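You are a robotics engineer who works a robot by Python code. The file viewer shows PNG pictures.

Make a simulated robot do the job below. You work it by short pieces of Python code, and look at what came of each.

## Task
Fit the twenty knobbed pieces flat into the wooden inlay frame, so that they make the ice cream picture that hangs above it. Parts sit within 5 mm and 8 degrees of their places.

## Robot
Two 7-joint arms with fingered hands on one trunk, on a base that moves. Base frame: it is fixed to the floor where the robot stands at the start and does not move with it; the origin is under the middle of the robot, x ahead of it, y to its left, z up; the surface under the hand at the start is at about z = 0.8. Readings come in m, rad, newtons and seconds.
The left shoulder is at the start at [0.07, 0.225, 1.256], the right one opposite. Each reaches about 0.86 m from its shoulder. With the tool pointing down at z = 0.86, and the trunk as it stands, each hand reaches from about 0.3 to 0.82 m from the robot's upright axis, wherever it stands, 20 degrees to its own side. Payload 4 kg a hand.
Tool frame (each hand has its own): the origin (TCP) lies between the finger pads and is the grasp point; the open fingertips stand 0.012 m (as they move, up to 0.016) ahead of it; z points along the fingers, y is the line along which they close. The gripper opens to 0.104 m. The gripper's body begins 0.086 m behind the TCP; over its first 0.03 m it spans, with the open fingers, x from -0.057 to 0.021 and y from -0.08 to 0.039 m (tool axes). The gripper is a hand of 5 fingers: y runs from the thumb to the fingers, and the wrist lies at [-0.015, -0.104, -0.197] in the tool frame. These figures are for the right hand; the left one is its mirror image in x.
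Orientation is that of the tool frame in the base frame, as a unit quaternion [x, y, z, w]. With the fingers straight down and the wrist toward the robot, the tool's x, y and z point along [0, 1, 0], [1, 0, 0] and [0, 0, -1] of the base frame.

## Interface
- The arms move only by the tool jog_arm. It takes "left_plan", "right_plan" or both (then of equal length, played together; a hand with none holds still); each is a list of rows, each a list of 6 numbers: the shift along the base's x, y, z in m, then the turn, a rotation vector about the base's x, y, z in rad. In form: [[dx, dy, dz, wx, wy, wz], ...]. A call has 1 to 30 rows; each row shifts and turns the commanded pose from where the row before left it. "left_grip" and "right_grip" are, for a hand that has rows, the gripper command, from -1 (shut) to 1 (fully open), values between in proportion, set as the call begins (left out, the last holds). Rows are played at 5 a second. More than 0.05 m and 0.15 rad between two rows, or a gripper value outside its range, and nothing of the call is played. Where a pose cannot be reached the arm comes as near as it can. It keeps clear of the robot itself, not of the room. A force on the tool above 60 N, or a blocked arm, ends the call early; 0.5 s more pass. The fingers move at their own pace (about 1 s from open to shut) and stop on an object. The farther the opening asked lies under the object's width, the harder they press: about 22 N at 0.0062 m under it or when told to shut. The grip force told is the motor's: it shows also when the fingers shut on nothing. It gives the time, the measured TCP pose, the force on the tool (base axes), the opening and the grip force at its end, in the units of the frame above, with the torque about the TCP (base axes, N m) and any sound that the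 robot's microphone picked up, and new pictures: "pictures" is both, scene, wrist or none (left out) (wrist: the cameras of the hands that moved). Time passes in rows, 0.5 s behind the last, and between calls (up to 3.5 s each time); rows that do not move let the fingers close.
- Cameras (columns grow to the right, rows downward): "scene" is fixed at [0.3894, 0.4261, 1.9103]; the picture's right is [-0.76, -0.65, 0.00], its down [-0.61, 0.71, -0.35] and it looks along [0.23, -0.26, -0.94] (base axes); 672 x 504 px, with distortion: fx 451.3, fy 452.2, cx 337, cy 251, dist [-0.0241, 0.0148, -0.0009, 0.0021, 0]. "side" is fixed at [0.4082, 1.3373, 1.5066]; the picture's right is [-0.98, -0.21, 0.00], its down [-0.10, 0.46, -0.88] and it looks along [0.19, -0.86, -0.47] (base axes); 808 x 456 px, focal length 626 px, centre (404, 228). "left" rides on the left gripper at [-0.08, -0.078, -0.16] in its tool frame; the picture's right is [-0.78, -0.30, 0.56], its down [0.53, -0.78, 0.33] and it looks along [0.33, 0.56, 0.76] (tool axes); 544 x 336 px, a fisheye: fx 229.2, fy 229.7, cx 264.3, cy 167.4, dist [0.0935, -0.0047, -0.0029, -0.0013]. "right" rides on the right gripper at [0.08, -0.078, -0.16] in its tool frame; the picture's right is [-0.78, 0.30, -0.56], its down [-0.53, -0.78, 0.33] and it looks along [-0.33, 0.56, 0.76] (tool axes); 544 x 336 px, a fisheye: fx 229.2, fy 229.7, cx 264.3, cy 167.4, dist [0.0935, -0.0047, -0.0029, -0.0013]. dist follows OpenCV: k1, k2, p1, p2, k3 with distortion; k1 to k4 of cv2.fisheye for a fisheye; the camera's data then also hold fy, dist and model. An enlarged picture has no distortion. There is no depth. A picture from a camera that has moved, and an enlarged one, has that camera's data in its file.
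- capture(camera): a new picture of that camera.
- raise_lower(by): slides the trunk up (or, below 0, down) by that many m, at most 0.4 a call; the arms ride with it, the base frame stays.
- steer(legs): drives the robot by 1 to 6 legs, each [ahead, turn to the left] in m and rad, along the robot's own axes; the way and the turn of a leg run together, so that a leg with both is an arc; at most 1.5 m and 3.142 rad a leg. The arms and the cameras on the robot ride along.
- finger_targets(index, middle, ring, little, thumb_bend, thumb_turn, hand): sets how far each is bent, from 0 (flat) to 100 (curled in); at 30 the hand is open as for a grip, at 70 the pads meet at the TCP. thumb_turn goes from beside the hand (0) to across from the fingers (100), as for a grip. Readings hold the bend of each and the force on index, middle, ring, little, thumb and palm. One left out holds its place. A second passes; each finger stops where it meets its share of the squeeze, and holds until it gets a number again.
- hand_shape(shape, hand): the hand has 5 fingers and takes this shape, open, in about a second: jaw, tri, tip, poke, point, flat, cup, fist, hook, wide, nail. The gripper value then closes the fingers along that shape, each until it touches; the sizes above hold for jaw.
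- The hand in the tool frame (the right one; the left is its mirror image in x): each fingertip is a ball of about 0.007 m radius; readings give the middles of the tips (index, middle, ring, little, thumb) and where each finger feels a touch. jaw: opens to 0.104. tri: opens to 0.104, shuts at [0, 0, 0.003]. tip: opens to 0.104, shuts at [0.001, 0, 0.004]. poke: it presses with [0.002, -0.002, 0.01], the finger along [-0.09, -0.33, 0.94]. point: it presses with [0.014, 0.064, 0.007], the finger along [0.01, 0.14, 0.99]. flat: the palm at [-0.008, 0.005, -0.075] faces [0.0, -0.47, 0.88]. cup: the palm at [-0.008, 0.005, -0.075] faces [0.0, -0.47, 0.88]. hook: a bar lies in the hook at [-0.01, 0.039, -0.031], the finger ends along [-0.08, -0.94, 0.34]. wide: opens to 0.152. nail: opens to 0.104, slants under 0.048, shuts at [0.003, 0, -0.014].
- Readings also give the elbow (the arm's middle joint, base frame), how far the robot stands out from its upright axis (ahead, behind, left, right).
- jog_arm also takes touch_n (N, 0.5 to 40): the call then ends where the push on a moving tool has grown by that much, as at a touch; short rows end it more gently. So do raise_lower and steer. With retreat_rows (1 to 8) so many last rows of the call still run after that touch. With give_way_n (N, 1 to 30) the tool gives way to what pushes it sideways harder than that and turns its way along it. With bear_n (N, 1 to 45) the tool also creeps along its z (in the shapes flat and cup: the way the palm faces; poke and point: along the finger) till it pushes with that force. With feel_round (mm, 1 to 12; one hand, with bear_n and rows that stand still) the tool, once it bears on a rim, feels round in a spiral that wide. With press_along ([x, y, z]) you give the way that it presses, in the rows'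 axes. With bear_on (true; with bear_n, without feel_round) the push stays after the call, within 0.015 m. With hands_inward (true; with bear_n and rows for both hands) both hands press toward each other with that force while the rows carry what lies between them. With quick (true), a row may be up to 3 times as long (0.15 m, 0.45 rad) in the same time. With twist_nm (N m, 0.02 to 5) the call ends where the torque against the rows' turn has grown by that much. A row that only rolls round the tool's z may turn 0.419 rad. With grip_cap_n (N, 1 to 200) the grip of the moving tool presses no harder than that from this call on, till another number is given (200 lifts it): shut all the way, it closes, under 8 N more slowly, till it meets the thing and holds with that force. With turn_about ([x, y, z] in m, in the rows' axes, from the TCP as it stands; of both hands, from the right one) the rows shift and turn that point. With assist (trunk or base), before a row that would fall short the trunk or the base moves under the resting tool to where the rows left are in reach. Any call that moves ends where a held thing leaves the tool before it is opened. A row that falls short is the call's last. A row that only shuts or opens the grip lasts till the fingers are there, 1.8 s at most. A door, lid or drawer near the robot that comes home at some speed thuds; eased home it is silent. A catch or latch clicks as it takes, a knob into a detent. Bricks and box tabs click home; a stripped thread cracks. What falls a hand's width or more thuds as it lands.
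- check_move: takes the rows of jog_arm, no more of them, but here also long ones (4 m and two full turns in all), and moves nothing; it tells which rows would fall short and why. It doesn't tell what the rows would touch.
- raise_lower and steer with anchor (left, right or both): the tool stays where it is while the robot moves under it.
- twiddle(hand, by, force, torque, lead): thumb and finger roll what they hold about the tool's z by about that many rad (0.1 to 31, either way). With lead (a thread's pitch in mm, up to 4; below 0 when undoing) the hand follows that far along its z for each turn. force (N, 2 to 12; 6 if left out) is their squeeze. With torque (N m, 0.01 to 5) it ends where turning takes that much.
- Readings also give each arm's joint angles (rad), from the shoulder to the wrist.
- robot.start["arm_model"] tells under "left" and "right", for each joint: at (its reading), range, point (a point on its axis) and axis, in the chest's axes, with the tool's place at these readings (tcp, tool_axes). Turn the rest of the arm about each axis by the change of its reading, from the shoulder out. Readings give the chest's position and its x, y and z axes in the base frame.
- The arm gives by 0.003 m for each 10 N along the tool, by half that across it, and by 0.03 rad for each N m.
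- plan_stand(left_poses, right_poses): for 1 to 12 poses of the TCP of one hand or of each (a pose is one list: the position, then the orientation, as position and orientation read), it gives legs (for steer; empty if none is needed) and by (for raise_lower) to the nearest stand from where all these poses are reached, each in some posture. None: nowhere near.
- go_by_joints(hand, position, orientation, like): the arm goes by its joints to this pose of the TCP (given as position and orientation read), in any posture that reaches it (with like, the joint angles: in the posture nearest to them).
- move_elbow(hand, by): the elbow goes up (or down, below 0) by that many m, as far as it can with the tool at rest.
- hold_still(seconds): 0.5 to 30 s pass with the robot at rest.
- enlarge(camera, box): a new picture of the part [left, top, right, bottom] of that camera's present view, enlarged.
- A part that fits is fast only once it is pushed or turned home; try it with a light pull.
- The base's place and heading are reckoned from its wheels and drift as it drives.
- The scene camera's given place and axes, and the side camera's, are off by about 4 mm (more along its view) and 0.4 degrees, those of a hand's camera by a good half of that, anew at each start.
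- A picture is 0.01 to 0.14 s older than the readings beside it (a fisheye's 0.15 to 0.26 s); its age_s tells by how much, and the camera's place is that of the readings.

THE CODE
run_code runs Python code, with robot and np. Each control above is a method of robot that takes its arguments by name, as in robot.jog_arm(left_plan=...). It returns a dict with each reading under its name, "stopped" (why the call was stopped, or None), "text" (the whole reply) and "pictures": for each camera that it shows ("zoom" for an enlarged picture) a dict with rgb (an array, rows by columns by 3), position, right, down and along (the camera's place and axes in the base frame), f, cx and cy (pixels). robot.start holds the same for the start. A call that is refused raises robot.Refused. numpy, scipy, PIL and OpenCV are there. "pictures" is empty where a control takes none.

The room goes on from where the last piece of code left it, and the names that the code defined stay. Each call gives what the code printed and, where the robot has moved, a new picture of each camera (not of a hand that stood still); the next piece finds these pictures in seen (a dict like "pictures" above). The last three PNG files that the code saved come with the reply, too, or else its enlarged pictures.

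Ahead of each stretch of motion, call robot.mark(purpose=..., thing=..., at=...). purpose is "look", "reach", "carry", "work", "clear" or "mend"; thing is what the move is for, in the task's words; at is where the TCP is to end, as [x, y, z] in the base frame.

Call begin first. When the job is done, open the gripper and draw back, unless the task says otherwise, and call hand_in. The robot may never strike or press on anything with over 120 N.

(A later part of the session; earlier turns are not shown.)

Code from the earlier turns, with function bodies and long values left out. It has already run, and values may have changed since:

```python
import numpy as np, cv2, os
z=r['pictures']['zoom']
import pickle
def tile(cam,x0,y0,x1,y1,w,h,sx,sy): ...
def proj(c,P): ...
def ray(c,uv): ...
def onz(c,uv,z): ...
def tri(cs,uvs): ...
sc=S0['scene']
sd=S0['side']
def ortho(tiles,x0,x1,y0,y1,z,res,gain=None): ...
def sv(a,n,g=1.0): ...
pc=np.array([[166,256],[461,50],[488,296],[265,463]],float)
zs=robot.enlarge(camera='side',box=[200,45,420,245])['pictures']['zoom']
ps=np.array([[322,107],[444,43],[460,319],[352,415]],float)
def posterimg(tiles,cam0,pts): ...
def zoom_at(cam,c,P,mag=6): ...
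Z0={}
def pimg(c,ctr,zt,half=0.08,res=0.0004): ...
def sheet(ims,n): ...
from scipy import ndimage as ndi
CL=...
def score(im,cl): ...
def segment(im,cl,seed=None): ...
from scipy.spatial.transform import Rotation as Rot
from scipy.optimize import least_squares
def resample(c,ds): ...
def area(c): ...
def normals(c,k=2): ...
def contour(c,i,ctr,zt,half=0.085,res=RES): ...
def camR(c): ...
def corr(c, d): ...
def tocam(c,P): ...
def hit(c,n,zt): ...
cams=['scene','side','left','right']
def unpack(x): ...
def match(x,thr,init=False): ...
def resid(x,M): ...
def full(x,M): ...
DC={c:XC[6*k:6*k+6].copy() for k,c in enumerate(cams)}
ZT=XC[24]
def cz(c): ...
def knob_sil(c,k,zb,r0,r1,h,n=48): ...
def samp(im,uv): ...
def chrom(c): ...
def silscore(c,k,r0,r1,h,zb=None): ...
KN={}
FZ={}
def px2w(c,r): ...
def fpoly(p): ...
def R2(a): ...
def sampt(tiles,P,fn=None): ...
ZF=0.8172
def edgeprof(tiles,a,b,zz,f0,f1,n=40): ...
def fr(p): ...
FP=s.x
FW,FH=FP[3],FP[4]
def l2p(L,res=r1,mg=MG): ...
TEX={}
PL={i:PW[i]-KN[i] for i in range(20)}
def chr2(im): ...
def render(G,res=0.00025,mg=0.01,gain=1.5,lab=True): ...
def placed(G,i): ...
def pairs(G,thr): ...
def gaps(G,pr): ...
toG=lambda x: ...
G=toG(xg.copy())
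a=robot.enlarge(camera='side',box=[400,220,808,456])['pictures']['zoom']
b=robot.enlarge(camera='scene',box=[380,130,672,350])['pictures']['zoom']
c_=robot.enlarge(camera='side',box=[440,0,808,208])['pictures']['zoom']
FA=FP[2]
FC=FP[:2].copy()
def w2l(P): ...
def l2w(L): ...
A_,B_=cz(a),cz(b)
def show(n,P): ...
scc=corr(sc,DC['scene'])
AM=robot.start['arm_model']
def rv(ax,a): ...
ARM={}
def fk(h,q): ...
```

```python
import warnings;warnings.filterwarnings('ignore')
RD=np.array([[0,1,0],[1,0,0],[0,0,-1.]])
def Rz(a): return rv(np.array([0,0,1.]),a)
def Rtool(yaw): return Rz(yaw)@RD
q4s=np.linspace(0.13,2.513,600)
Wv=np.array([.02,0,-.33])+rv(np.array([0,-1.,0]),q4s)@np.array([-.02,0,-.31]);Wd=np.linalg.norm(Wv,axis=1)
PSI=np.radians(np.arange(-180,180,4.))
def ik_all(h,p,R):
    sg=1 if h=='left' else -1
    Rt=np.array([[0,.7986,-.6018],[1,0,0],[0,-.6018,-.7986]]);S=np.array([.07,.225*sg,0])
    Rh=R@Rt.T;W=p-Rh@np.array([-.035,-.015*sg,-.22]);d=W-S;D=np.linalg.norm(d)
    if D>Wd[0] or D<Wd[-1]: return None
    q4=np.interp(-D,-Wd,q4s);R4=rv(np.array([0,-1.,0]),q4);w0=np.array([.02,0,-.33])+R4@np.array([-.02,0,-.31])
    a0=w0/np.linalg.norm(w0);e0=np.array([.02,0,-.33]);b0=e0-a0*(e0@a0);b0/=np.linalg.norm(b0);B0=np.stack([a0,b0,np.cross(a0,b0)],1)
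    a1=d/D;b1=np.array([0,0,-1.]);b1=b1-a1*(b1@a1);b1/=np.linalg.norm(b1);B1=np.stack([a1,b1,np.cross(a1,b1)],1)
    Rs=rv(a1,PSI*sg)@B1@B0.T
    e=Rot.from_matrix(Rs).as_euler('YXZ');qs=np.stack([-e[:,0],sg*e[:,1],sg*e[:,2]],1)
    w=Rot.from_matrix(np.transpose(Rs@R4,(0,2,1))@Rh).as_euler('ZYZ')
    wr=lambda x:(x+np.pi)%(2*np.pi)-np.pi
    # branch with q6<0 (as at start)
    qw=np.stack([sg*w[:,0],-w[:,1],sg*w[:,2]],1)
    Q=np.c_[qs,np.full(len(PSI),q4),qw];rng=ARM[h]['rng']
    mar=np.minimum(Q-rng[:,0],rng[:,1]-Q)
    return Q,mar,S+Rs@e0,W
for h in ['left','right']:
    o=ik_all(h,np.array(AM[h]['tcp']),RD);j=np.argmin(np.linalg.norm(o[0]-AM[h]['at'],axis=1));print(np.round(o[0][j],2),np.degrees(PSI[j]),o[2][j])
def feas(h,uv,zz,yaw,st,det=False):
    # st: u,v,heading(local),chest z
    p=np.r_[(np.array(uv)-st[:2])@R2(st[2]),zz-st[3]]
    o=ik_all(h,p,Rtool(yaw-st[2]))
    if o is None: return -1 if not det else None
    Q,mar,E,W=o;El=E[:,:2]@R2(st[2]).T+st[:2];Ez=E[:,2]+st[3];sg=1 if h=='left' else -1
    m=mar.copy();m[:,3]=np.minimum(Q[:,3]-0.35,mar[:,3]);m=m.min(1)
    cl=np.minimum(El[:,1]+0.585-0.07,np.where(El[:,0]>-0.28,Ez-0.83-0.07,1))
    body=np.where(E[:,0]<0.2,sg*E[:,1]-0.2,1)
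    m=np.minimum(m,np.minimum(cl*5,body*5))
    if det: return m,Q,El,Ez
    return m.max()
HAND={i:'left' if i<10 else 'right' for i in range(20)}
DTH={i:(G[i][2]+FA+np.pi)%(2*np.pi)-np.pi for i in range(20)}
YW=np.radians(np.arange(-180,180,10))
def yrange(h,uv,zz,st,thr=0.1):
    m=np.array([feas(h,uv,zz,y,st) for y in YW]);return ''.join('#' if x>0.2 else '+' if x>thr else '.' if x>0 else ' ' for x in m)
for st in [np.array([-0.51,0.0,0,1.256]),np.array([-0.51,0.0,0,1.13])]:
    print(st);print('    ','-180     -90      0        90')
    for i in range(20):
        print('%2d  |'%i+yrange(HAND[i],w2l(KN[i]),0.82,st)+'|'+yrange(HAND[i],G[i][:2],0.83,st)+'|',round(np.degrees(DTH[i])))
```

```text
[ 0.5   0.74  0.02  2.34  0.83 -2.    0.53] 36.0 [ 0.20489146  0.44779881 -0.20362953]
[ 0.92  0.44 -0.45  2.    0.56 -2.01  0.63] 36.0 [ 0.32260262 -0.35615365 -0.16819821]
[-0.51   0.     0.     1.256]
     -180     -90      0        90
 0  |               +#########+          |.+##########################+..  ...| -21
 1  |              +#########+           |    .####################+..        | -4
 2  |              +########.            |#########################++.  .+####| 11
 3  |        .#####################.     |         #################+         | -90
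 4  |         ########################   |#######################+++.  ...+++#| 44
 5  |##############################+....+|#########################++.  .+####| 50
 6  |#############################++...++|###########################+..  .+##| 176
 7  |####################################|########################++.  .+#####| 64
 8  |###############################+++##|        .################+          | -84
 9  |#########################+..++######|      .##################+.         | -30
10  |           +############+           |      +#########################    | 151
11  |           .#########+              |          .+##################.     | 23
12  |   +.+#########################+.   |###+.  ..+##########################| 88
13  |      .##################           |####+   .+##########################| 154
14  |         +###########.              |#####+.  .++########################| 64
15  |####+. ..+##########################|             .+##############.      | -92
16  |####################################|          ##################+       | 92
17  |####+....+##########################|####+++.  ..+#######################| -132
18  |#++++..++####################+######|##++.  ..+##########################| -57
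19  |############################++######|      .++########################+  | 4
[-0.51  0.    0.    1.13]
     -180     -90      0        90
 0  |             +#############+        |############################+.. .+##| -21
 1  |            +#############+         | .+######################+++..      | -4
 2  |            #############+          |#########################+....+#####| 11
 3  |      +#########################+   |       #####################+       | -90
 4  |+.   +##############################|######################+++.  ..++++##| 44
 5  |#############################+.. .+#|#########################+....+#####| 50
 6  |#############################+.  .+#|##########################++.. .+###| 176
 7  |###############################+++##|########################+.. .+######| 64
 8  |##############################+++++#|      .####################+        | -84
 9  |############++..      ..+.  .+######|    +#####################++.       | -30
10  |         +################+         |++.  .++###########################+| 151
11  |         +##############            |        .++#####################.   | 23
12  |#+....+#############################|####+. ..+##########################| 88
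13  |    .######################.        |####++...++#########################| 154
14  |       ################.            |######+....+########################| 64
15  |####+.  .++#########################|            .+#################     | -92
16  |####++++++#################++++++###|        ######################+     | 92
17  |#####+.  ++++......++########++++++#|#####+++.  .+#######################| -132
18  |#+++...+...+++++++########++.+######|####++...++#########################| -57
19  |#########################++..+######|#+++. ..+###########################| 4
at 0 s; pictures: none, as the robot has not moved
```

```python
TH=0.006
def scoreimg(c,cl):
    k='s_'+cl
    if k not in c:
        f=cv2.GaussianBlur(c['rgb'].astype(np.float32),(0,0),0.6);R,G_,B=f[...,0],f[...,1],f[...,2]
        if cl=='pink': s=(R+B)/2-G_
        elif cl=='orange': s=R-B-0.35*G_
        elif cl=='brown': s=R-1.2*G_
        elif cl=='blue': s=(G_+B)/2-R
        elif cl=='green': s=np.maximum(G_-0.5*R-0.5*B,G_-R+8)
        elif cl=='wood': s=R-0.6*G_-0.2*B
        c[k]=s;c['lum']=f.mean(-1)+5
    return c[k]
INMIN={'pink':.17,'orange':.62,'brown':.3,'blue':.12,'green':.15,'wood':.42}
MOD={}
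for i in range(20):
    p=PL[i];n=normals(p,2);n2=normals(p,5);curv=(np.roll(n,3,0)*np.roll(n,-3,0)).sum(1)
    ok=curv>0.8
    if i in(3,16):
        q=p-n*0.0008;t_=samp(TEX[i].astype(np.float32),np.stack([(.11-q[:,1])/.00025-.5,(.11-q[:,0])/.00025-.5],1))
        ok&=~ndi.binary_dilation(t_[:,2]<t_[:,0]*1.1,iterations=3)
    idx=np.where(ok)[0][::2]
    MOD[i]=(p[idx],n[idx],CL[i])
def polymod(F,sign,ds=0.002):
    P=[];N=[]
    for k in range(len(F)):
        a,b=F[k],F[(k+1)%len(F)];L=np.linalg.norm(b-a);d=(b-a)/L
        t=np.arange(0.003,L-0.003,ds);P.append(a+t[:,None]*d);N.append(np.tile(np.array([d[1],-d[0]])*np.sign(area(F))*sign,(len(t),1)))
    return np.vstack(P),np.vstack(N)
RW=0.0198
def setframe(RW):
    pi_,ni_=polymod(fpoly([0,0,0,*FP[3:]]),-1)
    po_,no_=polymod(fpoly([0,0,0,FW+2*RW,FH+2*RW,FP[5]+RW*(2-2**.5)]),1)
    MOD['F']=(np.vstack([pi_,po_]),np.vstack([ni_,no_]),'wood');return len(pi_)
nin=setframe(RW)
def T4(x,y,zz,a): T=np.eye(4);T[:3,:3]=Rz(a);T[:3,3]=x,y,zz;return T
POSE={i:T4(*KN[i],ZT,0) for i in range(20)};POSE['F']=T4(*FC,ZF,FA)
def edges(c,key,T,rng):
    p,n,cl=MOD[key];s=scoreimg(c,cl);h,w=s.shape
    P3=p@T[:3,:2].T+T[:3,3];N3=n@T[:3,:2].T;T3=np.cross(T[:3,2],N3)
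    uv=proj(c,P3);dep=(P3-c['position'])@c['along']
    ok=(uv[:,0]>4)&(uv[:,0]<w-5)&(uv[:,1]>4)&(uv[:,1]<h-5)&(dep>0.03)
    if ok.sum()<4: return None
    idx=np.where(ok)[0];P3,N3,T3,uv=P3[ok],N3[ok],T3[ok],uv[ok]
    un=(proj(c,P3+N3*1e-4)-uv)*1e4;ut=(proj(c,P3+T3*1e-4)-uv)*1e4
    pxs=np.linalg.norm(ut,axis=1)/np.abs(un[:,0]*ut[:,1]-un[:,1]*ut[:,0])
    pm=np.median(pxs);step=max(pm/3,0.00007);pad=max(3.5*pm,0.0009)
    ts=np.arange(-rng-pad,rng+pad,step);acc=0;lum=0;val=True
    for o in(-0.0004,0,0.0004):
        q=proj(c,P3[:,None]+N3[:,None]*ts[None,:,None]+T3[:,None]*o)
        acc=acc+ndi.map_coordinates(s,[q[...,1],q[...,0]],order=1,mode='nearest')/3
        if o==0:
            lum=ndi.map_coordinates(c['lum'],[q[...,1],q[...,0]],order=1,mode='nearest')
            val=(q[...,0]>1)&(q[...,0]<w-2)&(q[...,1]>1)&(q[...,1]<h-2)&(lum>9)
    sg=max(0.7*pm,0.00015)/step
    g=-ndi.gaussian_filter1d(acc,sg,axis=1,order=1,mode='nearest')
    k=int(round(max(2.2*pm,0.0006)/step))
    ins=np.roll(acc,k,1);inl=np.roll(lum,k,1);out=np.roll(acc,-k,1)
    good=(ins/inl>INMIN[cl])&(np.abs(ts)<=rng)[None]&np.roll(val,k,1)&np.roll(val,-k,1)
    gg=np.where(good,g,0)*np.exp(-0.5*(ts/(1.2*rng))**2);j=gg.argmax(1);r=np.arange(len(j));j=np.clip(j,2,len(ts)-3)
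    y0,y1,y2=g[r,j-1],g[r,j],g[r,j+1];pk=(y1>=y0)&(y1>=y2)&(gg[r,j]>0)
    t=ts[j]+step*np.clip(0.5*(y0-y2)/np.minimum(y0-2*y1+y2,-1e-9),-1,1)
    con=y1*sg*2.5/np.maximum(ins[r,j],1)
    ok=pk&(con>(0.08 if cl=='wood' else 0.2))
    if ok.sum()<4: return None
    Q=P3+N3*t[:,None]
    return dict(key=key,idx=idx[ok],n=tocam(c,Q[ok]),t=t[ok],sig=np.hypot(0.00012,0.3*pxs[ok]))
def eres(c,e,T):
    p,n,_=MOD[e['key']];o=(c['position']-T[:3,3])@T[:3,:3];d=e['n']@camR(c).T@T[:3,:3]
    q=o[:2]+d[:,:2]*(-o[2]/d[:,2])[:,None]
    return ((q-p[e['idx']])*n[e['idx']]).sum(1)
for cam in cams:
    ts_=[]
    for c in FZ[cam]:
        e=edges(cz(c),'F',POSE['F'],0.0015)
        if e: ts_.append(np.c_[e['idx'],e['t']])
    ts_=np.vstack(ts_);N_=MOD['F'][1][ts_[:,0].astype(int)];o=[]
    for inner in(True,False):
        for d in [(1,0),(0,1),(-1,0),(0,-1)]:
            m=((ts_[:,0]<nin)==inner)&(N_@d>.9)
            o.append('%5.2f/%.2f(%d)'%(np.median(ts_[m,1])*1e3,np.median(np.abs(ts_[m,1]-np.median(ts_[m,1])))*1e3,m.sum()) if m.sum() else '-')
    print(cam,*o)
for i in [0,2,3,4,8,13]:
    for cam in cams:
        if Z0[cam,i] is None: continue
        e=edges(cz(Z0[cam,i]),i,POSE[i],0.002)
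        if e: print(i,cam,len(e['t']),len(MOD[i][0]),np.round(np.percentile(e['t'],[10,50,90])*1e3,2))
```

```text
scene -0.04/0.06(113)  0.04/0.05(162)  0.04/0.05(138)  0.04/0.17(147)  0.07/0.04(140)  0.11/0.15(117)  0.27/0.06(22)  0.05/0.05(191)
side  0.01/0.08(176)  0.07/0.06(221)  0.16/0.06(158)  0.49/0.11(50)  0.03/0.04(186)  0.38/0.08(324)  0.18/0.06(145)  0.61/0.07(114)
left -0.04/0.08(405)  0.17/0.05(454)  0.17/0.10(272)  0.00/0.08(509)  0.14/0.11(257)  0.09/0.05(520)  0.34/0.12(91)  0.02/0.04(510)
right  0.10/0.04(242)  0.05/0.10(449)  0.29/0.09(318)  0.05/0.08(378) -0.01/0.07(384)  0.16/0.12(318) -0.10/0.03(249) -0.01/0.06(536)
0 scene 173 174 [-0.01  0.    0.03]
0 side 171 174 [-0.08 -0.03  0.04]
0 left 123 174 [-0.03  0.06  0.18]
0 right 125 174 [-0.17  0.01  0.25]
2 scene 150 158 [-0.19 -0.02  0.04]
2 side 114 158 [-0.31 -0.17 -0.07]
2 left 126 158 [-0.21 -0.1   0.06]
2 right 76 158 [-0.34  0.02  0.37]
3 scene 286 288 [-0.03 -0.    0.03]
3 side 260 288 [-0.13 -0.06  0.04]
3 left 238 288 [-0.17  0.05  0.12]
3 right 271 288 [-0.11  0.02  0.12]
4 scene 333 341 [-0.    0.02  0.06]
4 side 341 341 [-0.07 -0.03  0.02]
4 left 145 341 [-0.06  0.07  0.31]
4 right 165 341 [-0.2   0.11  0.25]
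8 scene 199 212 [-0.09  0.01  0.09]
8 side 190 212 [-0.26 -0.05  0.09]
13 scene 139 160 [-0.2  -0.01  0.06]
13 side 126 160 [-0.38 -0.07  0.04]
13 left 111 160 [-0.27 -0.06  0.26]
13 right 105 160 [-0.13  0.01  0.39]
at 0 s; pictures: none, as the robot has not moved
```

```python
tg=l2w([-0.515,0.0]);be=np.arctan2(tg[1],tg[0]);ds=np.linalg.norm(tg)
print(tg,be,ds)
robot.mark(purpose='reach',thing='stand in front of the inlay frame',at=[float(tg[0]+0.48),float(tg[1]+0.24),1.10])
r=robot.steer(legs=[[0,float(be)],[float(ds),0],[0,float(FA-be)]])
print(r['text'])
```

```text
[0.12211682 0.2008752 ] 1.0245708561179137 0.23508160562720168
time: 7.5
left_position: [0.6043, 0.4463, 1.1024]
left_orientation: [0.75, 0.661, 0.0, 0.0]
left_force: [0.3, -0.3, 0.2]
left_wrist_torque: [0.03, -0.02, -0.01]
left_gripper_width: 0.1039
left_grasp_force: 0.1
left_shape: jaw
left_bend: [30.0, 30.0, 30.0, 30.0, 30.0, 97.0]
left_finger forces: [0.0, 0.0, 0.0, 0.0, 0.1, 0.0]
left_fingertips: [[-0.0061, 0.0578, 0.0034], [0.0105, 0.0591, 0.0045], [0.0281, 0.0601, 0.0002], [0.0424, 0.0571, -0.0191], [0.0004, -0.0592, 0.0018]]
left_joint angles: [0.503, 0.763, 0.009, 2.34, 0.845, -1.983, 0.546]
left_elbow: [0.3838, 0.6292, 1.0574]
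right_position: [0.6491, -0.0438, 1.1271]
right_orientation: [0.751, 0.661, 0.0, 0.0]
right_force: [-0.3, 0.9, 0.3]
right_wrist_torque: [-0.03, -0.01, 0.0]
right_gripper_width: 0.1036
right_grasp_force: 0.1
right_shape: jaw
right_bend: [30.0, 30.0, 30.0, 30.0, 30.0, 97.0]
right_finger forces: [0.1, 0.1, 0.1, 0.1, 0.1, 0.0]
right_fingertips: [[0.0066, 0.0582, 0.0027], [-0.011, 0.0594, 0.0043], [-0.0273, 0.059, 0.0], [-0.0423, 0.0569, -0.0194], [0.0004, -0.0585, 0.0019]]
right_joint angles: [0.925, 0.433, -0.452, 1.995, 0.562, -2.007, 0.63]
right_elbow: [0.4017, -0.1906, 1.0848]
trunk travel left (down, up): [-0.752, 0.188]
robot x, y, heading: [0.1264, 0.2022, -0.126]
stands out: [0.625, 0.27, 0.532, 0.429]
chest position: [0.1265, 0.2025, 1.2569]
chest axes: [[0.9922, -0.1248, -0.0001], [0.1248, 0.9922, 0.0], [0.0001, -0.0001, 1.0]]
at 8 s; pictures: scene, right, left, side
```

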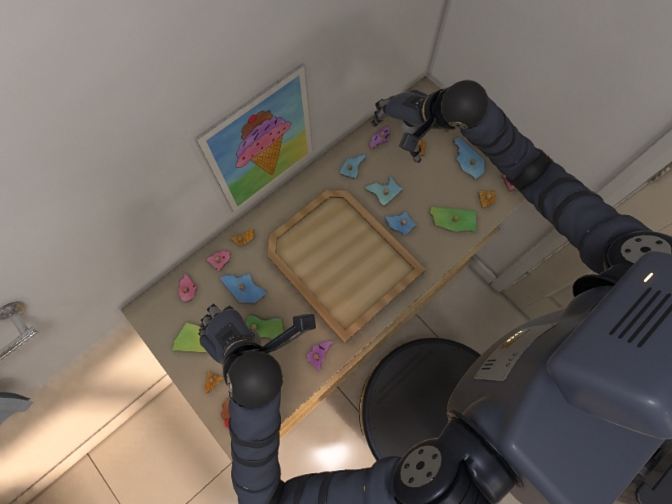

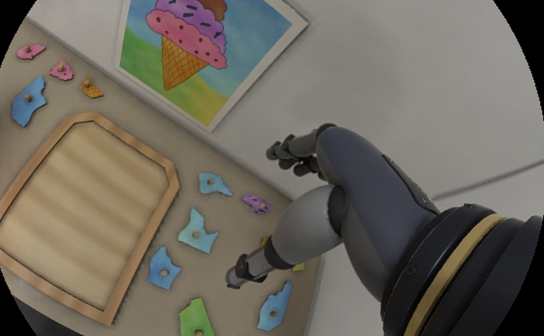

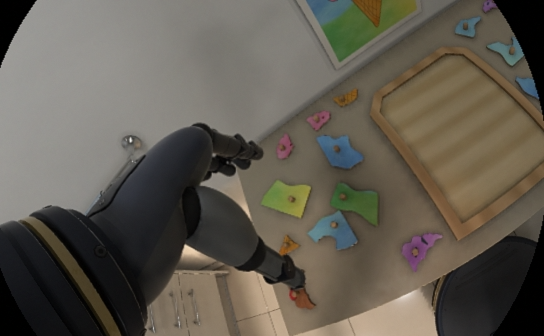

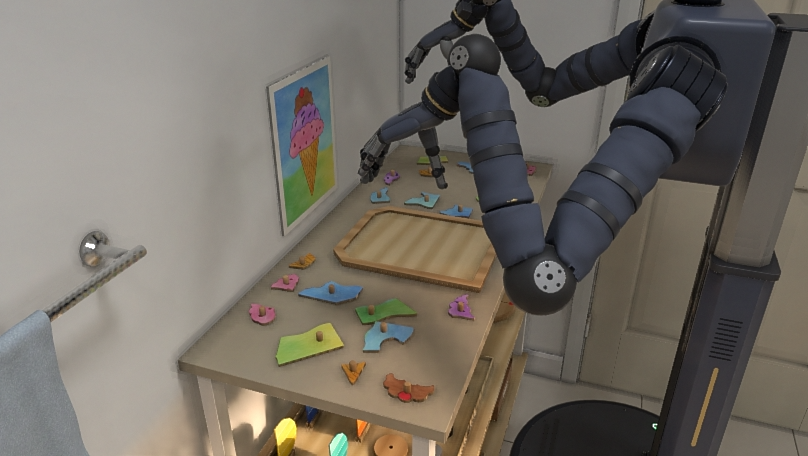

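```python
def Tm(d): T=np.eye(4);T[:3,:3]=Rot.from_rotvec(d[3:6]).as_matrix();T[:3,3]=d[:3];return T
def camT(c): T=np.eye(4);T[:3,:3]=camR(c);T[:3,3]=c['position'];return T
def withT(c,T):
    o=dict(c);o['position']=T[:3,3].copy();o['right'],o['down'],o['along']=T[:3,:3].T;return o
def prep(c):
    for cl in INMIN: scoreimg(c,cl)
    return c
WB=np.eye(4)   # world <- reckoned base frame
def wcam(c):
    c2=corr(c,DC[c['cam']])
    return withT(c2,WB@camT(c2)) if c['cam'] in('left','right') else c2
def rob(r,k=1.5): return np.sign(r)*np.sqrt(k*k*np.log1p((r/k)**2))
def regcam(pics,keys,rngs=(.006,.004,.002,.001,.001),sp=(.005,.01),d0=None):
    base=[wcam(prep(c)) for c in pics];d=np.zeros(6) if d0 is None else d0.copy()
    for rg in rngs:
        E=[(b,edges(corr(b,d),k,POSE[k],rg)) for b in base for k in keys];E=[(b,e) for b,e in E if e]
        sc_=max(1,rg/.001)
        f=lambda x:np.r_[np.concatenate([rob(eres(corr(b,x),e,POSE[e['key']])/e['sig']/sc_) for b,e in E])*0.4,x[:3]/sp[0],x[3:]/sp[1]]
        s=least_squares(f,d,x_scale=.001,max_nfev=12);d=s.x
    r=np.concatenate([eres(corr(b,d),e,POSE[e['key']]) for b,e in E])
    return d,corr(base[0],d),len(r),np.median(np.abs(r))
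def zbox(cam,box):
    c=robot.enlarge(camera=cam,box=[int(x) for x in box])['pictures']['zoom'];c['cam']=cam;return c
def toolT(r,h): T=np.eye(4);T[:3,:3]=Rot.from_quat(r[h+'_orientation']).as_matrix();T[:3,3]=r[h+'_position'];return T
REG={}
for h,boxes in [('left',[[260,80,400,200],[260,170,400,290],[360,30,520,150],[380,140,530,280]]),('right',[[20,30,150,150],[100,100,280,230],[0,200,150,330],[130,210,310,335]])]:
    pics=[zbox(h,b) for b in boxes]
    d,cw,n,md=regcam(pics,list(POSE));REG[h]=(pics,cw)
    Tw=camT(cw)@np.linalg.inv(camT(corr(pics[0],DC[h])))
    p=np.array(r[h+'_position']);print(h,n,md,'tcp shift',np.round((Tw[:3,:3]@p+Tw[:3,3]-p)*1e3,2),'rot',np.round(np.degrees(Rot.from_matrix(Tw[:3,:3]).as_rotvec()),3))
print(r['left_position'],r['left_orientation'],r['left_joint angles'])
```

```text
left 5056 9.381404546087926e-05 tcp shift [-5.35 -8.35 -1.07] rot [ 0.019  0.023 -0.384]
right 4329 7.728067124669662e-05 tcp shift [-7.49 -6.62  0.19] rot [ 0.075 -0.069 -0.352]
[0.6043, 0.4463, 1.1024] [0.75, 0.661, 0.0, 0.0] [0.503, 0.763, 0.009, 2.34, 0.845, -1.983, 0.546]
at 8 s; pictures: 131_zoom.png, 132_zoom.png, 133_zoom.png
```

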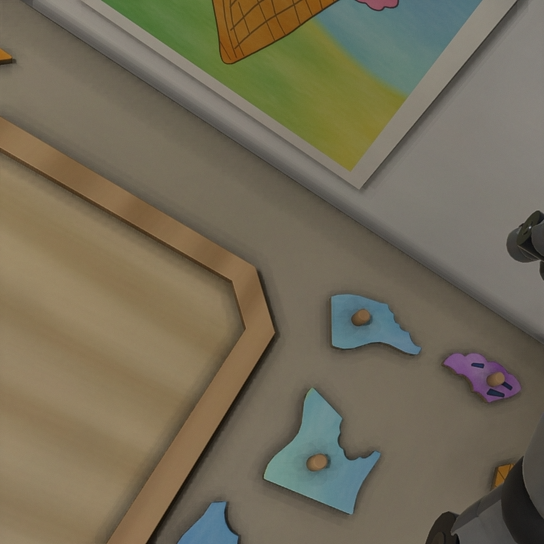

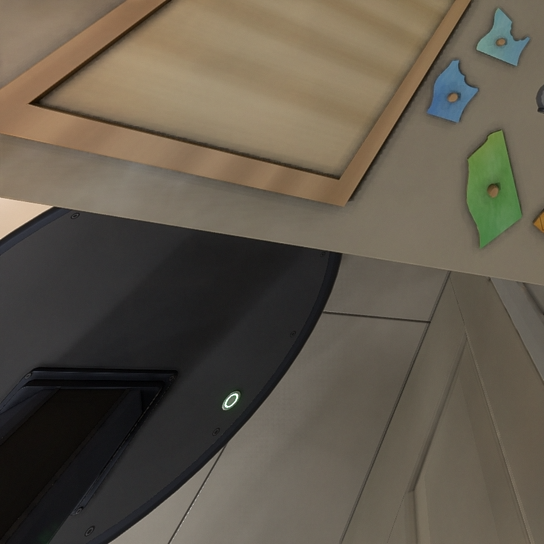

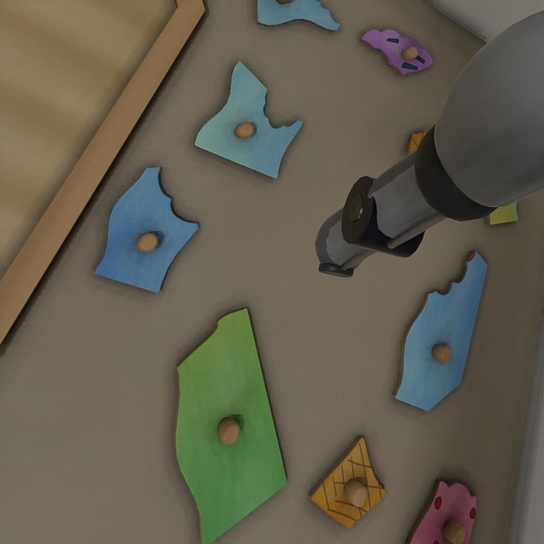

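```python
for h in REG:
    print(h,[np.round(c['along'],3) for c in REG[h][0]],seen[h]['along'])
robot.mark(purpose='reach',thing='knob of the first piece',at=[float(x) for x in r['right_position']])
r2=robot.hand_shape(shape='tri',hand='right')
print(r2['text'])
```

```text
left [array([ 0.593,  0.263, -0.761]), array([ 0.593,  0.263, -0.761]), array([ 0.593,  0.263, -0.761]), array([ 0.593,  0.263, -0.761])] [ 0.5932  0.2633 -0.7607]
right [array([ 0.509, -0.401, -0.761]), array([ 0.509, -0.401, -0.761]), array([ 0.509, -0.401, -0.761]), array([ 0.509, -0.401, -0.761])] [ 0.5093 -0.4014 -0.7612]
time: 8.4
left_position: [0.6042, 0.4467, 1.1024]
left_orientation: [0.75, 0.662, 0.0, -0.001]
left_force: [-0.6, 0.6, -0.6]
left_wrist_torque: [-0.01, 0.0, 0.01]
left_gripper_width: 0.1039
left_grasp_force: 0.0
left_shape: jaw
left_bend: [30.0, 30.0, 30.0, 30.0, 30.0, 97.0]
left_finger forces: [0.1, 0.0, 0.1, 0.0, 0.1, 0.0]
left_fingertips: [[-0.0061, 0.0578, 0.0034], [0.0105, 0.0591, 0.0045], [0.0281, 0.0601, 0.0002], [0.0424, 0.0571, -0.0191], [0.0004, -0.0592, 0.0018]]
left_joint angles: [0.503, 0.763, 0.009, 2.34, 0.845, -1.983, 0.546]
left_elbow: [0.3838, 0.6292, 1.0574]
right_position: [0.649, -0.0435, 1.1264]
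right_orientation: [0.751, 0.661, 0.0, 0.0]
right_force: [0.1, -0.3, 0.4]
right_wrist_torque: [0.02, -0.01, 0.01]
right_gripper_width: 0.102
right_grasp_force: 0.1
right_shape: tri
right_bend: [31.0, 30.0, 92.0, 92.0, 30.0, 97.0]
right_finger forces: [0.0, 0.0, 0.0, 0.0, 0.0, 0.0]
right_fingertips: [[0.0097, 0.0578, 0.004], [-0.0091, 0.0586, 0.0036], [-0.0243, -0.0083, -0.0497], [-0.0375, -0.0091, -0.0569], [0.0004, -0.0585, 0.0019]]
right_joint angles: [0.925, 0.433, -0.454, 1.995, 0.562, -2.007, 0.632]
right_elbow: [0.4024, -0.1902, 1.0862]
trunk travel left (down, up): [-0.752, 0.188]
robot x, y, heading: [0.1264, 0.2022, -0.124]
stands out: [0.625, 0.27, 0.532, 0.429]
chest position: [0.1265, 0.2027, 1.2569]
chest axes: [[0.9922, -0.1243, -0.0001], [0.1243, 0.9922, -0.0001], [0.0001, 0.0001, 1.0]]
at 8 s; pictures: scene, side
```

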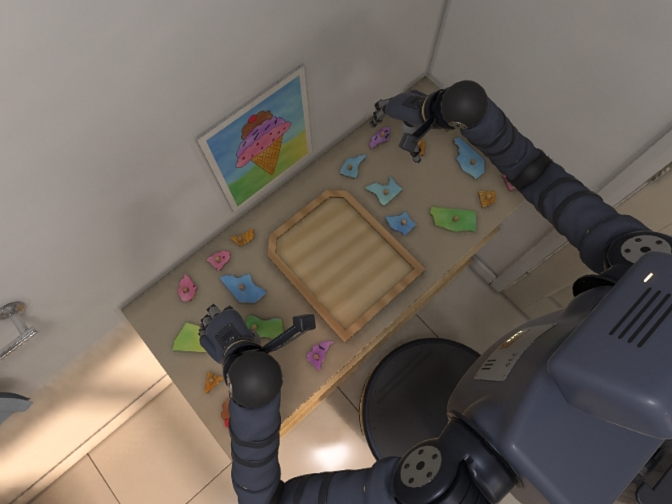

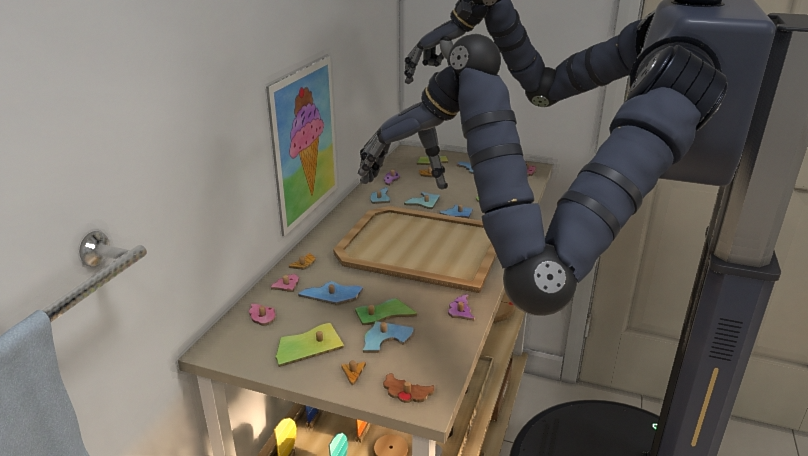

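```python
robot.mark(purpose='reach',thing='knob of the first piece',at=[float(x) for x in r['left_position']])
r=robot.hand_shape(shape='tri',hand='left')
print(r['left_fingertips'],r['left_gripper_width'])
yaw0=np.radians(-0.37);pm=np.array([0.6266,0.2014,1.115])
WB=np.eye(4);WB[:3,:3]=Rz(yaw0);WB[:3,3]=pm+np.array([-.0064,-.0075,-.0004])-Rz(yaw0)@pm
ch=WB@np.r_[r['chest position'],1];ST=np.array([*w2l(ch[:2]),-0.1248+yaw0-FA,ch[2]]);print(ST)
def pcost(h,uv,zz,yaw):
    o=feas(h,uv,zz,yaw,ST,True)
    if o is None: return 99,None
    m,Q,El,Ez=o;ps=np.degrees(PSI)
    c=((ps-45)/50)**2+np.where(m<0.03,50,0)+2*np.clip(1-m/0.35,0,None)**2+0.15*(Q[:,4]**2+Q[:,6]**2)
    j=c.argmin();return c[j],(ps[j],Q[j],El[j],Ez[j],m[j])
ORDER=[4,17,5,14,3,16,6,12,8,15,7,10,2,11,9,18,0,13,1,19]
def fclear(h,k,yaw,others):
    if not len(others): return 1
    d=(np.array(others)-k)@R2(yaw)   # along, across
    pts=np.array([[a,b] for a in(.018,.026) for b in(-.009,.009)]+[[-.018,0],[-.028,0]])
    return (np.linalg.norm(d[:,None]-pts[None],axis=2)-.0058-.008).min()
PLAN={}
for n,i in enumerate(ORDER):
    h=HAND[i];best=[]
    for dth in ([DTH[i]] if abs(DTH[i])<2.5 else [DTH[i],DTH[i]-np.sign(DTH[i])*2*np.pi]):
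        for y in np.radians(np.arange(-150,151,5)):
            if abs(y+dth)>2.7: continue
            c1,a1=pcost(h,w2l(KN[i]),.822,y);c2,a2=pcost(h,G[i][:2],.832,y+dth)
            fc=fclear(h,G[i][:2],y+dth,[G[j][:2] for j in ORDER[:n]])
            best.append((c1+c2+0.2*(c1*c1+c2*c2)+(5 if fc<0.005 else 0),y,dth,a1,a2,fc))
    best.sort(key=lambda b:b[0]);b=best[0];PLAN[i]=(b[1],b[2])
    print(i,h,'cost %.1f pick %d place %d'%(b[0],np.degrees(b[1]),np.degrees(b[1]+b[2])),'| psi %d el %s %.2f m %.2f'%(b[3][0],np.round(b[3][2],2),b[3][3],b[3][4]),'| psi %d el %s %.2f m %.2f'%(b[4][0],np.round(b[4][2],2),b[4][3],b[4][4]),'fc %.3f'%b[5])
```

```text
[[-0.0088, 0.0575, 0.0034], [0.0094, 0.0585, 0.004], [0.0252, -0.0081, -0.0497], [0.0371, -0.0085, -0.0561], [0.0004, -0.0592, 0.0018]] 0.1016
[-5.16645774e-01 -2.78689325e-03  8.91318095e-04  1.25650000e+00]
4 left cost 0.7 pick -45 place 0 | psi 40 el [-0.31  0.41] 1.02 m 0.78 | psi 40 el [-0.26  0.23] 0.98 m 0.34 fc 1.000
17 right cost 1.7 pick 125 place -6 | psi 59 el [-0.35 -0.46] 1.04 m 0.28 | psi 32 el [-0.29 -0.23] 0.96 m 0.27 fc 0.125
5 left cost 0.4 pick -35 place 14 | psi 44 el [-0.38  0.41] 0.99 m 0.86 | psi 40 el [-0.33  0.35] 0.97 m 0.40 fc 0.021
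14 right cost 0.1 pick -25 place 39 | psi 44 el [-0.27 -0.41] 1.04 m 0.51 | psi 44 el [-0.33 -0.38] 0.99 m 0.59 fc 0.023
3 left cost 0.4 pick 45 place -44 | psi 40 el [-0.25  0.32] 1.01 m 0.52 | psi 44 el [-0.22  0.3 ] 1.03 m 0.67 fc 0.152
16 right cost 0.3 pick -50 place 41 | psi 40 el [-0.42 -0.41] 0.98 m 0.54 | psi 44 el [-0.22 -0.31] 1.03 m 0.64 fc 0.108
6 left cost 1.1 pick 55 place -129 | psi 36 el [-0.39  0.37] 0.97 m 0.35 | psi 48 el [-0.21  0.31] 1.04 m 0.34 fc 0.017
12 right cost 0.4 pick -29 place 57 | psi 40 el [-0.3  -0.35] 0.99 m 0.56 | psi 44 el [-0.3  -0.37] 1.00 m 0.72 fc 0.040
8 left cost 0.2 pick 40 place -44 | psi 40 el [-0.52  0.37] 0.97 m 0.49 | psi 44 el [-0.21  0.27] 1.03 m 0.61 fc 0.038
15 right cost 0.7 pick 90 place -2 | psi 40 el [-0.32 -0.38] 0.99 m 0.52 | psi 44 el [-0.21 -0.18] 1.03 m 0.32 fc 0.023
7 left cost 0.8 pick -59 place 3 | psi 40 el [-0.36  0.43] 1.02 m 0.53 | psi 40 el [-0.29  0.3 ] 0.98 m 0.37 fc 0.048
10 right cost 0.9 pick -55 place 96 | psi 40 el [-0.18 -0.24] 1.07 m 0.37 | psi 40 el [-0.21 -0.3 ] 1.04 m 0.59 fc 0.034
2 left cost 0.9 pick -35 place -23 | psi 40 el [-0.17  0.27] 1.09 m 0.17 | psi 40 el [-0.31  0.33] 0.98 m 0.61 fc 0.007
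11 right cost 0.1 pick 0 place 23 | psi 44 el [-0.22 -0.36] 1.06 m 0.48 | psi 40 el [-0.23 -0.26] 1.01 m 0.53 fc 0.010
9 left cost 0.2 pick -20 place -50 | psi 44 el [-0.52  0.41] 0.99 m 0.28 | psi 44 el [-0.22  0.28] 1.02 m 0.60 fc 0.014
18 right cost 0.7 pick 40 place -16 | psi 44 el [-0.51 -0.41] 0.99 m 0.53 | psi 40 el [-0.25 -0.25] 0.99 m 0.34 fc 0.007
0 left cost 0.1 pick 0 place -20 | psi 44 el [-0.22  0.36] 1.06 m 0.45 | psi 40 el [-0.29  0.33] 0.98 m 0.77 fc 0.016
13 right cost 0.7 pick -105 place 49 | psi 40 el [-0.19 -0.31] 1.07 m 0.31 | psi 44 el [-0.28 -0.34] 0.99 m 0.79 fc 0.007
1 left cost 0.2 pick -10 place -13 | psi 44 el [-0.2   0.32] 1.06 m 0.46 | psi 40 el [-0.24  0.25] 1.00 m 0.49 fc 0.009
19 right cost 0.3 pick -5 place -1 | psi 44 el [-0.53 -0.4 ] 0.99 m 0.59 | psi 40 el [-0.25 -0.27] 0.99 m 0.46 fc 0.007
at 9 s; pictures: scene, side
```

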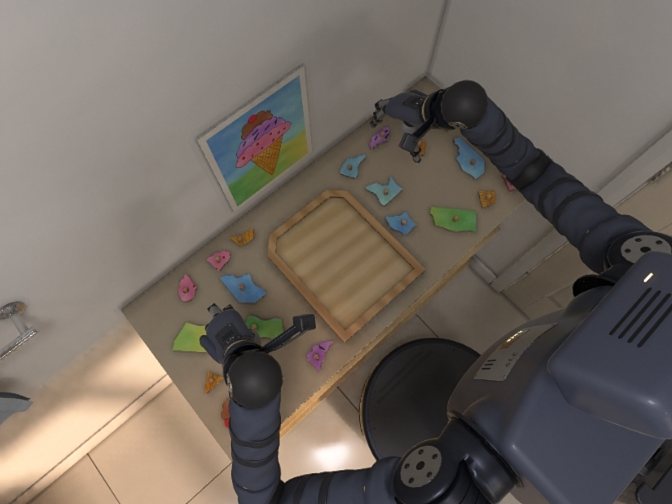

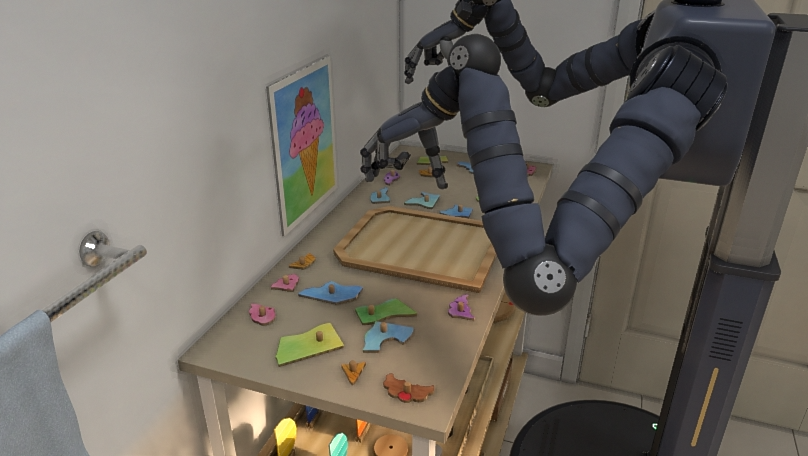

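```python
LAST=r;LOG=[]
def wtool(h,rr=None): return WB@toolT(rr or LAST,h)
def Ttool(xy,zz,yaw_local): T=np.eye(4);T[:3,:3]=Rtool(yaw_local+FA);T[:3,3]=xy[0],xy[1],zz;return T
def yawof(T): return (np.arctan2(T[1,1],T[0,1])-FA+np.pi)%(2*np.pi)-np.pi
def ss(x): x=np.clip(x,0,1);return x*x*(3-2*x)
def dense(T0,T1,zc=None,up=0.025,down=0.02,dyaw=None,N=400):
    # flowing path: rise, cross at height zc, sink; turn on the way
    p0,p1=T0[:3,3],T1[:3,3];s=np.linspace(0,1,N)
    if dyaw is None: dyaw=yawof(T1)-yawof(T0)
    rest=Rot.from_matrix(T1[:3,:3]@(Rz(dyaw)@T0[:3,:3]).T).as_rotvec()
    if zc is None: f=s;Z=p0[2]+(p1[2]-p0[2])*s
    else:
        a=0.14 if zc-p0[2]>0.012 else 0;b=0.1 if zc-p1[2]>0.012 else 0
        f=ss((s-a)/(1-a-b));z0=max(zc,p0[2]);z1=max(zc,p1[2])
        Z=z0+(z1-z0)*f+(p0[2]-z0)*(1-np.sin(np.clip(s/0.27,0,1)*np.pi/2))+(p1[2]-z1)*(1-np.sin(np.clip((1-s)/0.25,0,1)*np.pi/2))
    P=np.c_[p0[:2]+(p1[:2]-p0[:2])*f[:,None],Z]
    R=Rot.from_rotvec(f[:,None]*rest).as_matrix()@Rz(dyaw*f)@T0[:3,:3]
    return P,R
def plen(P,R,vs=0.042,ws=0.14):
    dl=np.linalg.norm(np.diff(P,axis=0),axis=1)/vs;da=Rot.from_matrix(R[1:]@R[:-1].transpose(0,2,1)).magnitude()/ws
    return np.r_[0,np.cumsum(np.maximum(dl,da)+1e-9)]
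def torows(P,R,n=None,vs=0.042,ws=0.14):
    L=plen(P,R,vs,ws)
    if n is None: n=nrows(P,R,vs,ws)
    w=np.ones(n)
    if n>=5: w[[0,-1]]=0.35;w[[1,-2]]=0.75
    elif n>=2: w[-1]=0.5
    t=np.r_[0,np.cumsum(w)]/w.sum()*L[-1];j=np.interp(t,L,np.arange(len(L)))
    Pp=np.stack([np.interp(j,np.arange(len(L)),P[:,k]) for k in range(3)],1)
    from scipy.spatial.transform import Slerp
    Rr=Slerp(np.arange(len(L)),Rot.from_matrix(R))(np.clip(j,0,len(L)-1)).as_matrix()
    Bw=WB[:3,:3].T
    return np.c_[np.diff(Pp,axis=0)@Bw.T,Rot.from_matrix(Rr[1:]@Rr[:-1].transpose(0,2,1)).as_rotvec()@Bw.T]
def nrows(P,R,vs=0.042,ws=0.14):
    L=plen(P,R,vs,ws)[-1];return int(np.ceil(L+1.8)) if L>2.2 else int(np.ceil(L+0.5))
def b_at(T): return [round(float(x),4) for x in (np.linalg.inv(WB)@T)[:3,3]]
def brief(rr,hs):
    for h in hs:
        T=wtool(h,rr);el=(WB@np.r_[rr[h+'_elbow'],1])[:3]
        print(h,'t',rr['time'],'stop',rr['stopped'],'uv',np.round(w2l(T[:3,3]),4),'z %.4f yaw %.2f'%(T[2,3],np.degrees(yawof(T))),'F',rr[h+'_force'],'w',rr[h+'_gripper_width'],'gf',rr[h+'_grasp_force'],rr[h+'_finger forces'],'elbow',np.round(w2l(el),2),round(el[2],2),'q',rr[h+'_joint angles'])
    ex=[l for l in rr['text'].split('\n') if not l.startswith(('left_','right_','time','trunk travel','robot x','stands out','chest '))]
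    if ex: print(ex)
def jog(plans,grips={},**kw):
    global LAST
    a={h+'_plan':np.asarray(p).tolist() for h,p in plans.items()};a.update({h+'_grip':float(g) for h,g in grips.items()})
    LAST=robot.jog_arm(**a,**kw);LOG.append(LAST);brief(LAST,list(plans));return LAST
def chk(plans): 
    t=robot.check_move(**{h+'_plan':np.asarray(p).tolist() for h,p in plans.items()})['text'];return t
def gv(w): return 2*w/0.102-1
i=4;T1=Ttool(KN[i],ZT+0.040,PLAN[i][0])
rows=torows(*dense(wtool('left'),T1));print(len(rows),chk({'left':rows}))
```

```text
9 every row is in reach
left fingertips at the last pose, as now bent (base frame): [[0.776, 0.46, 0.846], [0.791, 0.47, 0.845], [0.763, 0.533, 0.899], [0.772, 0.541, 0.905], [0.712, 0.558, 0.847]]
at 9 s; pictures: scene, side
```

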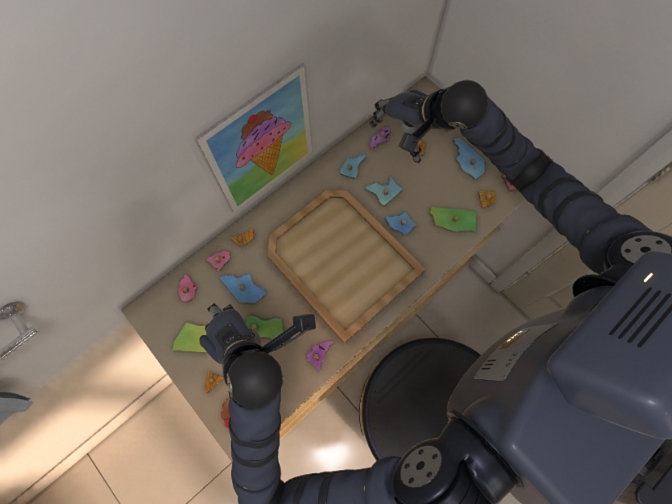

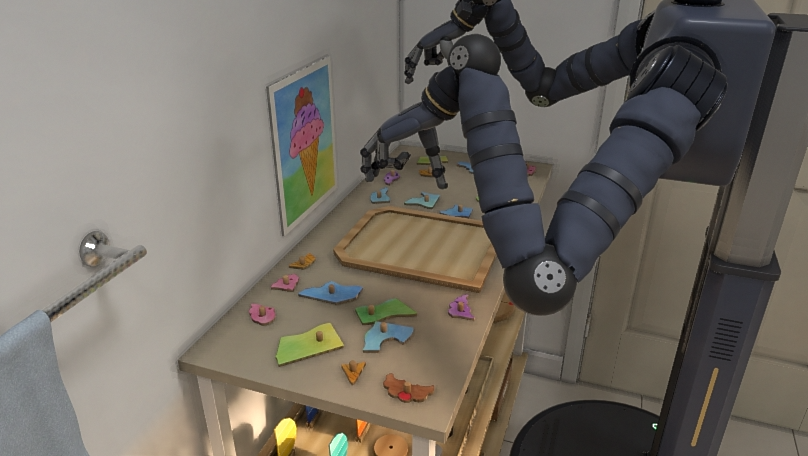

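```python
robot.mark(purpose='reach',thing='yellow-green corner piece',at=b_at(T1))
r=jog({'left':rows},{'left':gv(0.026)})
print(r['left_fingertips'],r['left_bend'])
def mainc(h):
    c=robot.capture(camera=h)['pictures'][h];c['cam']=h;return c
c=mainc('left');u,v=proj(c,toolT(r,'left')[:3,3]);print(u,v)
zc=zbox('left',[u-70,v-60,u+70,v+80]);sv(cv2.resize(zc['rgb'],None,fx=1.6,fy=1.6),'a.png',1.4)
```

```text
left t 11.6 stop None uv [0.0614 0.3809] z 0.8498 yaw -45.09 F [0.7, -0.4, -0.7] w 0.0255 gf 0.0 [0.0, 0.0, 0.0, 0.1, 0.1, 0.0] elbow [-0.31  0.43] 1.04 q [0.489, 0.709, -0.236, 1.211, 1.241, -1.222, -0.925]
["left joints allow a turn about the tool's z of: [1.047, -3.491]"]
[[-0.008, 0.0194, 0.0043], [0.009, 0.0199, 0.004], [0.0242, -0.0076, -0.0549], [0.0367, -0.0072, -0.0624], [0.0003, -0.022, 0.0029]] [60.0, 60.0, 95.0, 96.0, 60.0, 100.0]
268.23097874201 209.9434340441667
at 12 s; pictures: scene, left, side, a.png
```

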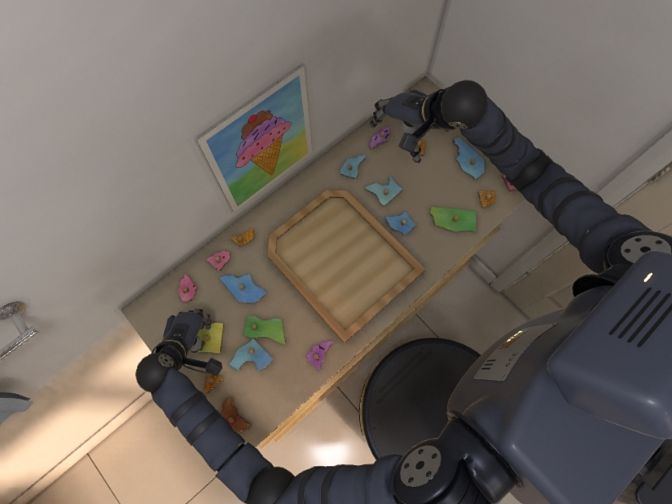

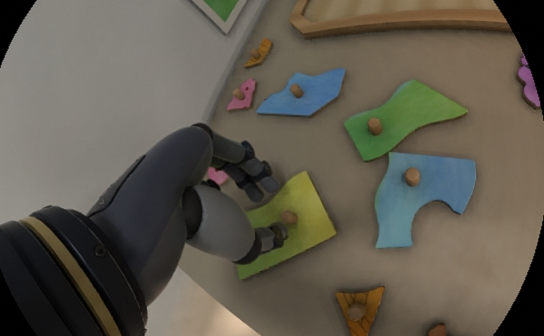

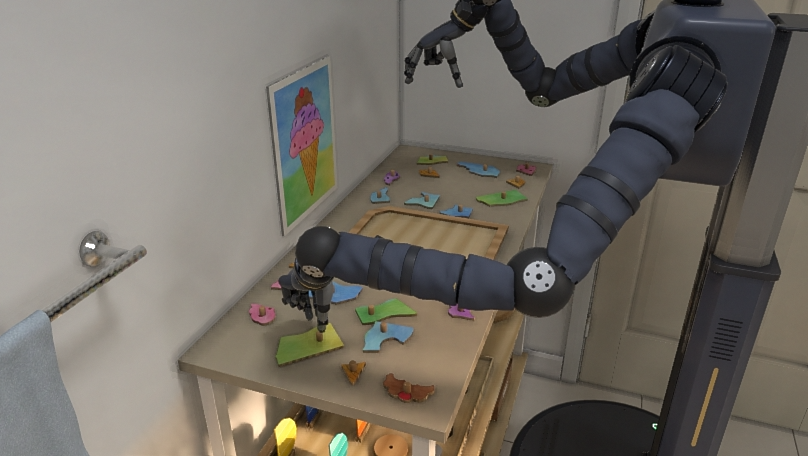

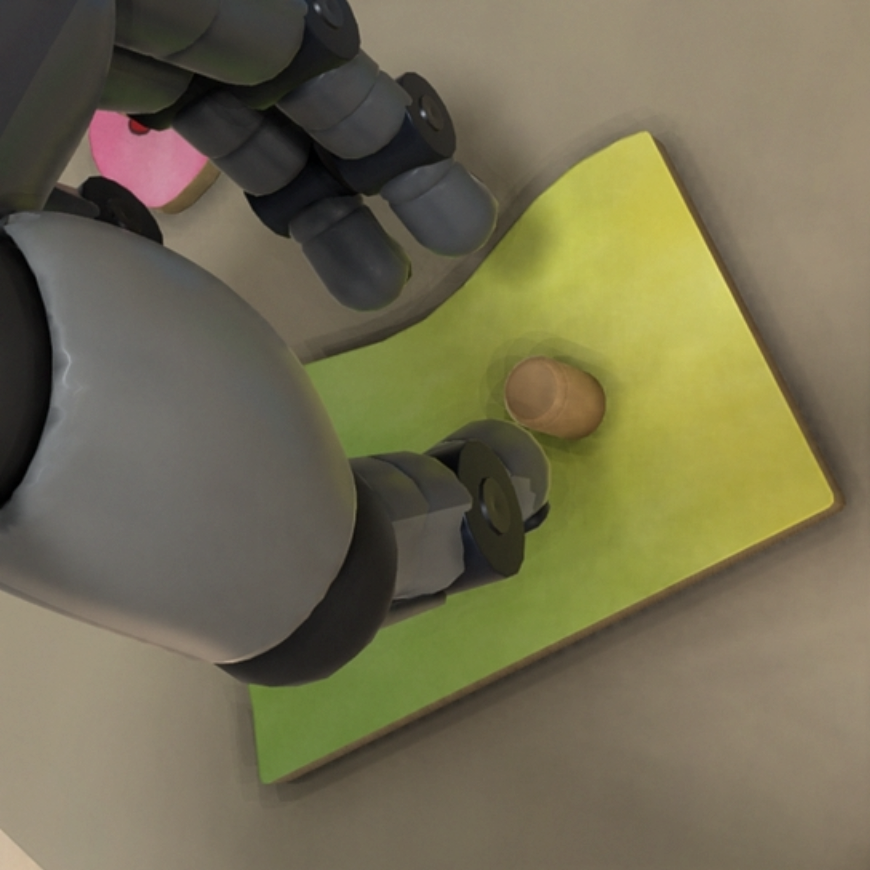

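```python
def wrist_pics(h,extra=True):
    u,v=(268,222) if h=='left' else (260,222)
    b=[[u-75,v-80,u+85,v+80]] if h=='left' else [[u-85,v-80,u+75,v+80]]
    if extra: b+=[[300,50,480,230]] if h=='left' else [[50,50,230,230]]
    return [zbox(h,x) for x in b]
def tool_from_cam(h,cw,pic,rr):
    return camT(cw)@np.linalg.inv(camT(corr(pic,DC[h])))@toolT(rr,h)
pics=wrist_pics('left')
d,cw,n,md=regcam(pics,list(POSE),rngs=(.004,.002,.001,.001))
Tt=tool_from_cam('left',cw,pics[0],r)
print(n,md,np.round(d*1e3,2))
Tr=wtool('left');print('vision-reading',np.round((Tt[:3,3]-Tr[:3,3])*1e3,2),np.round(np.degrees(Rot.from_matrix(Tt[:3,:3]@Tr[:3,:3].T).as_rotvec()),2))
tips=np.array(r['left_fingertips'])[[0,1,4]]@Tt[:3,:3].T+Tt[:3,3]
SC=corr(sc,DC['scene']);SD=corr(sd,DC['side'])
def fixed_zoom(cam,P,mag=6): return cz(zoom_at(cam,SC if cam=='scene' else SD,P,mag))
def drawtips(c,tips,half,out=520):
    u,v=proj(c,tips.mean(0));k=out/(2*half)
    M=np.array([[k,0,out/2-k*u],[0,k,out/2-k*v]]);im=cv2.warpAffine(np.clip(c['rgb']*1.8,0,255).astype(np.uint8),M,(out,out),flags=cv2.INTER_CUBIC)
    for t in tips:
        p=proj(c,t)*k+M[:,2];rr=0.007*c['f']/((t-c['position'])@c['along'])*k
        cv2.circle(im,tuple(np.round(p*16).astype(int)),int(rr*16),(255,0,0),1,cv2.LINE_AA,4)
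    return im
vs=[corr(wcam(pics[0]),d),fixed_zoom('scene',Tt[:3,3]),fixed_zoom('side',Tt[:3,3])]
sv(np.hstack([drawtips(c,tips,0.04*c['f']/np.linalg.norm(tips.mean(0)-c['position'])) for c in vs]),'a.png')
```

```text
1200 3.483364183168987e-05 [ 1.18 -1.05 -2.72 -5.49 -7.71 -6.69]
vision-reading [-1.71  0.66  2.23] [ 0.04 -0.25  0.61]
at 12 s; pictures: a.png
```

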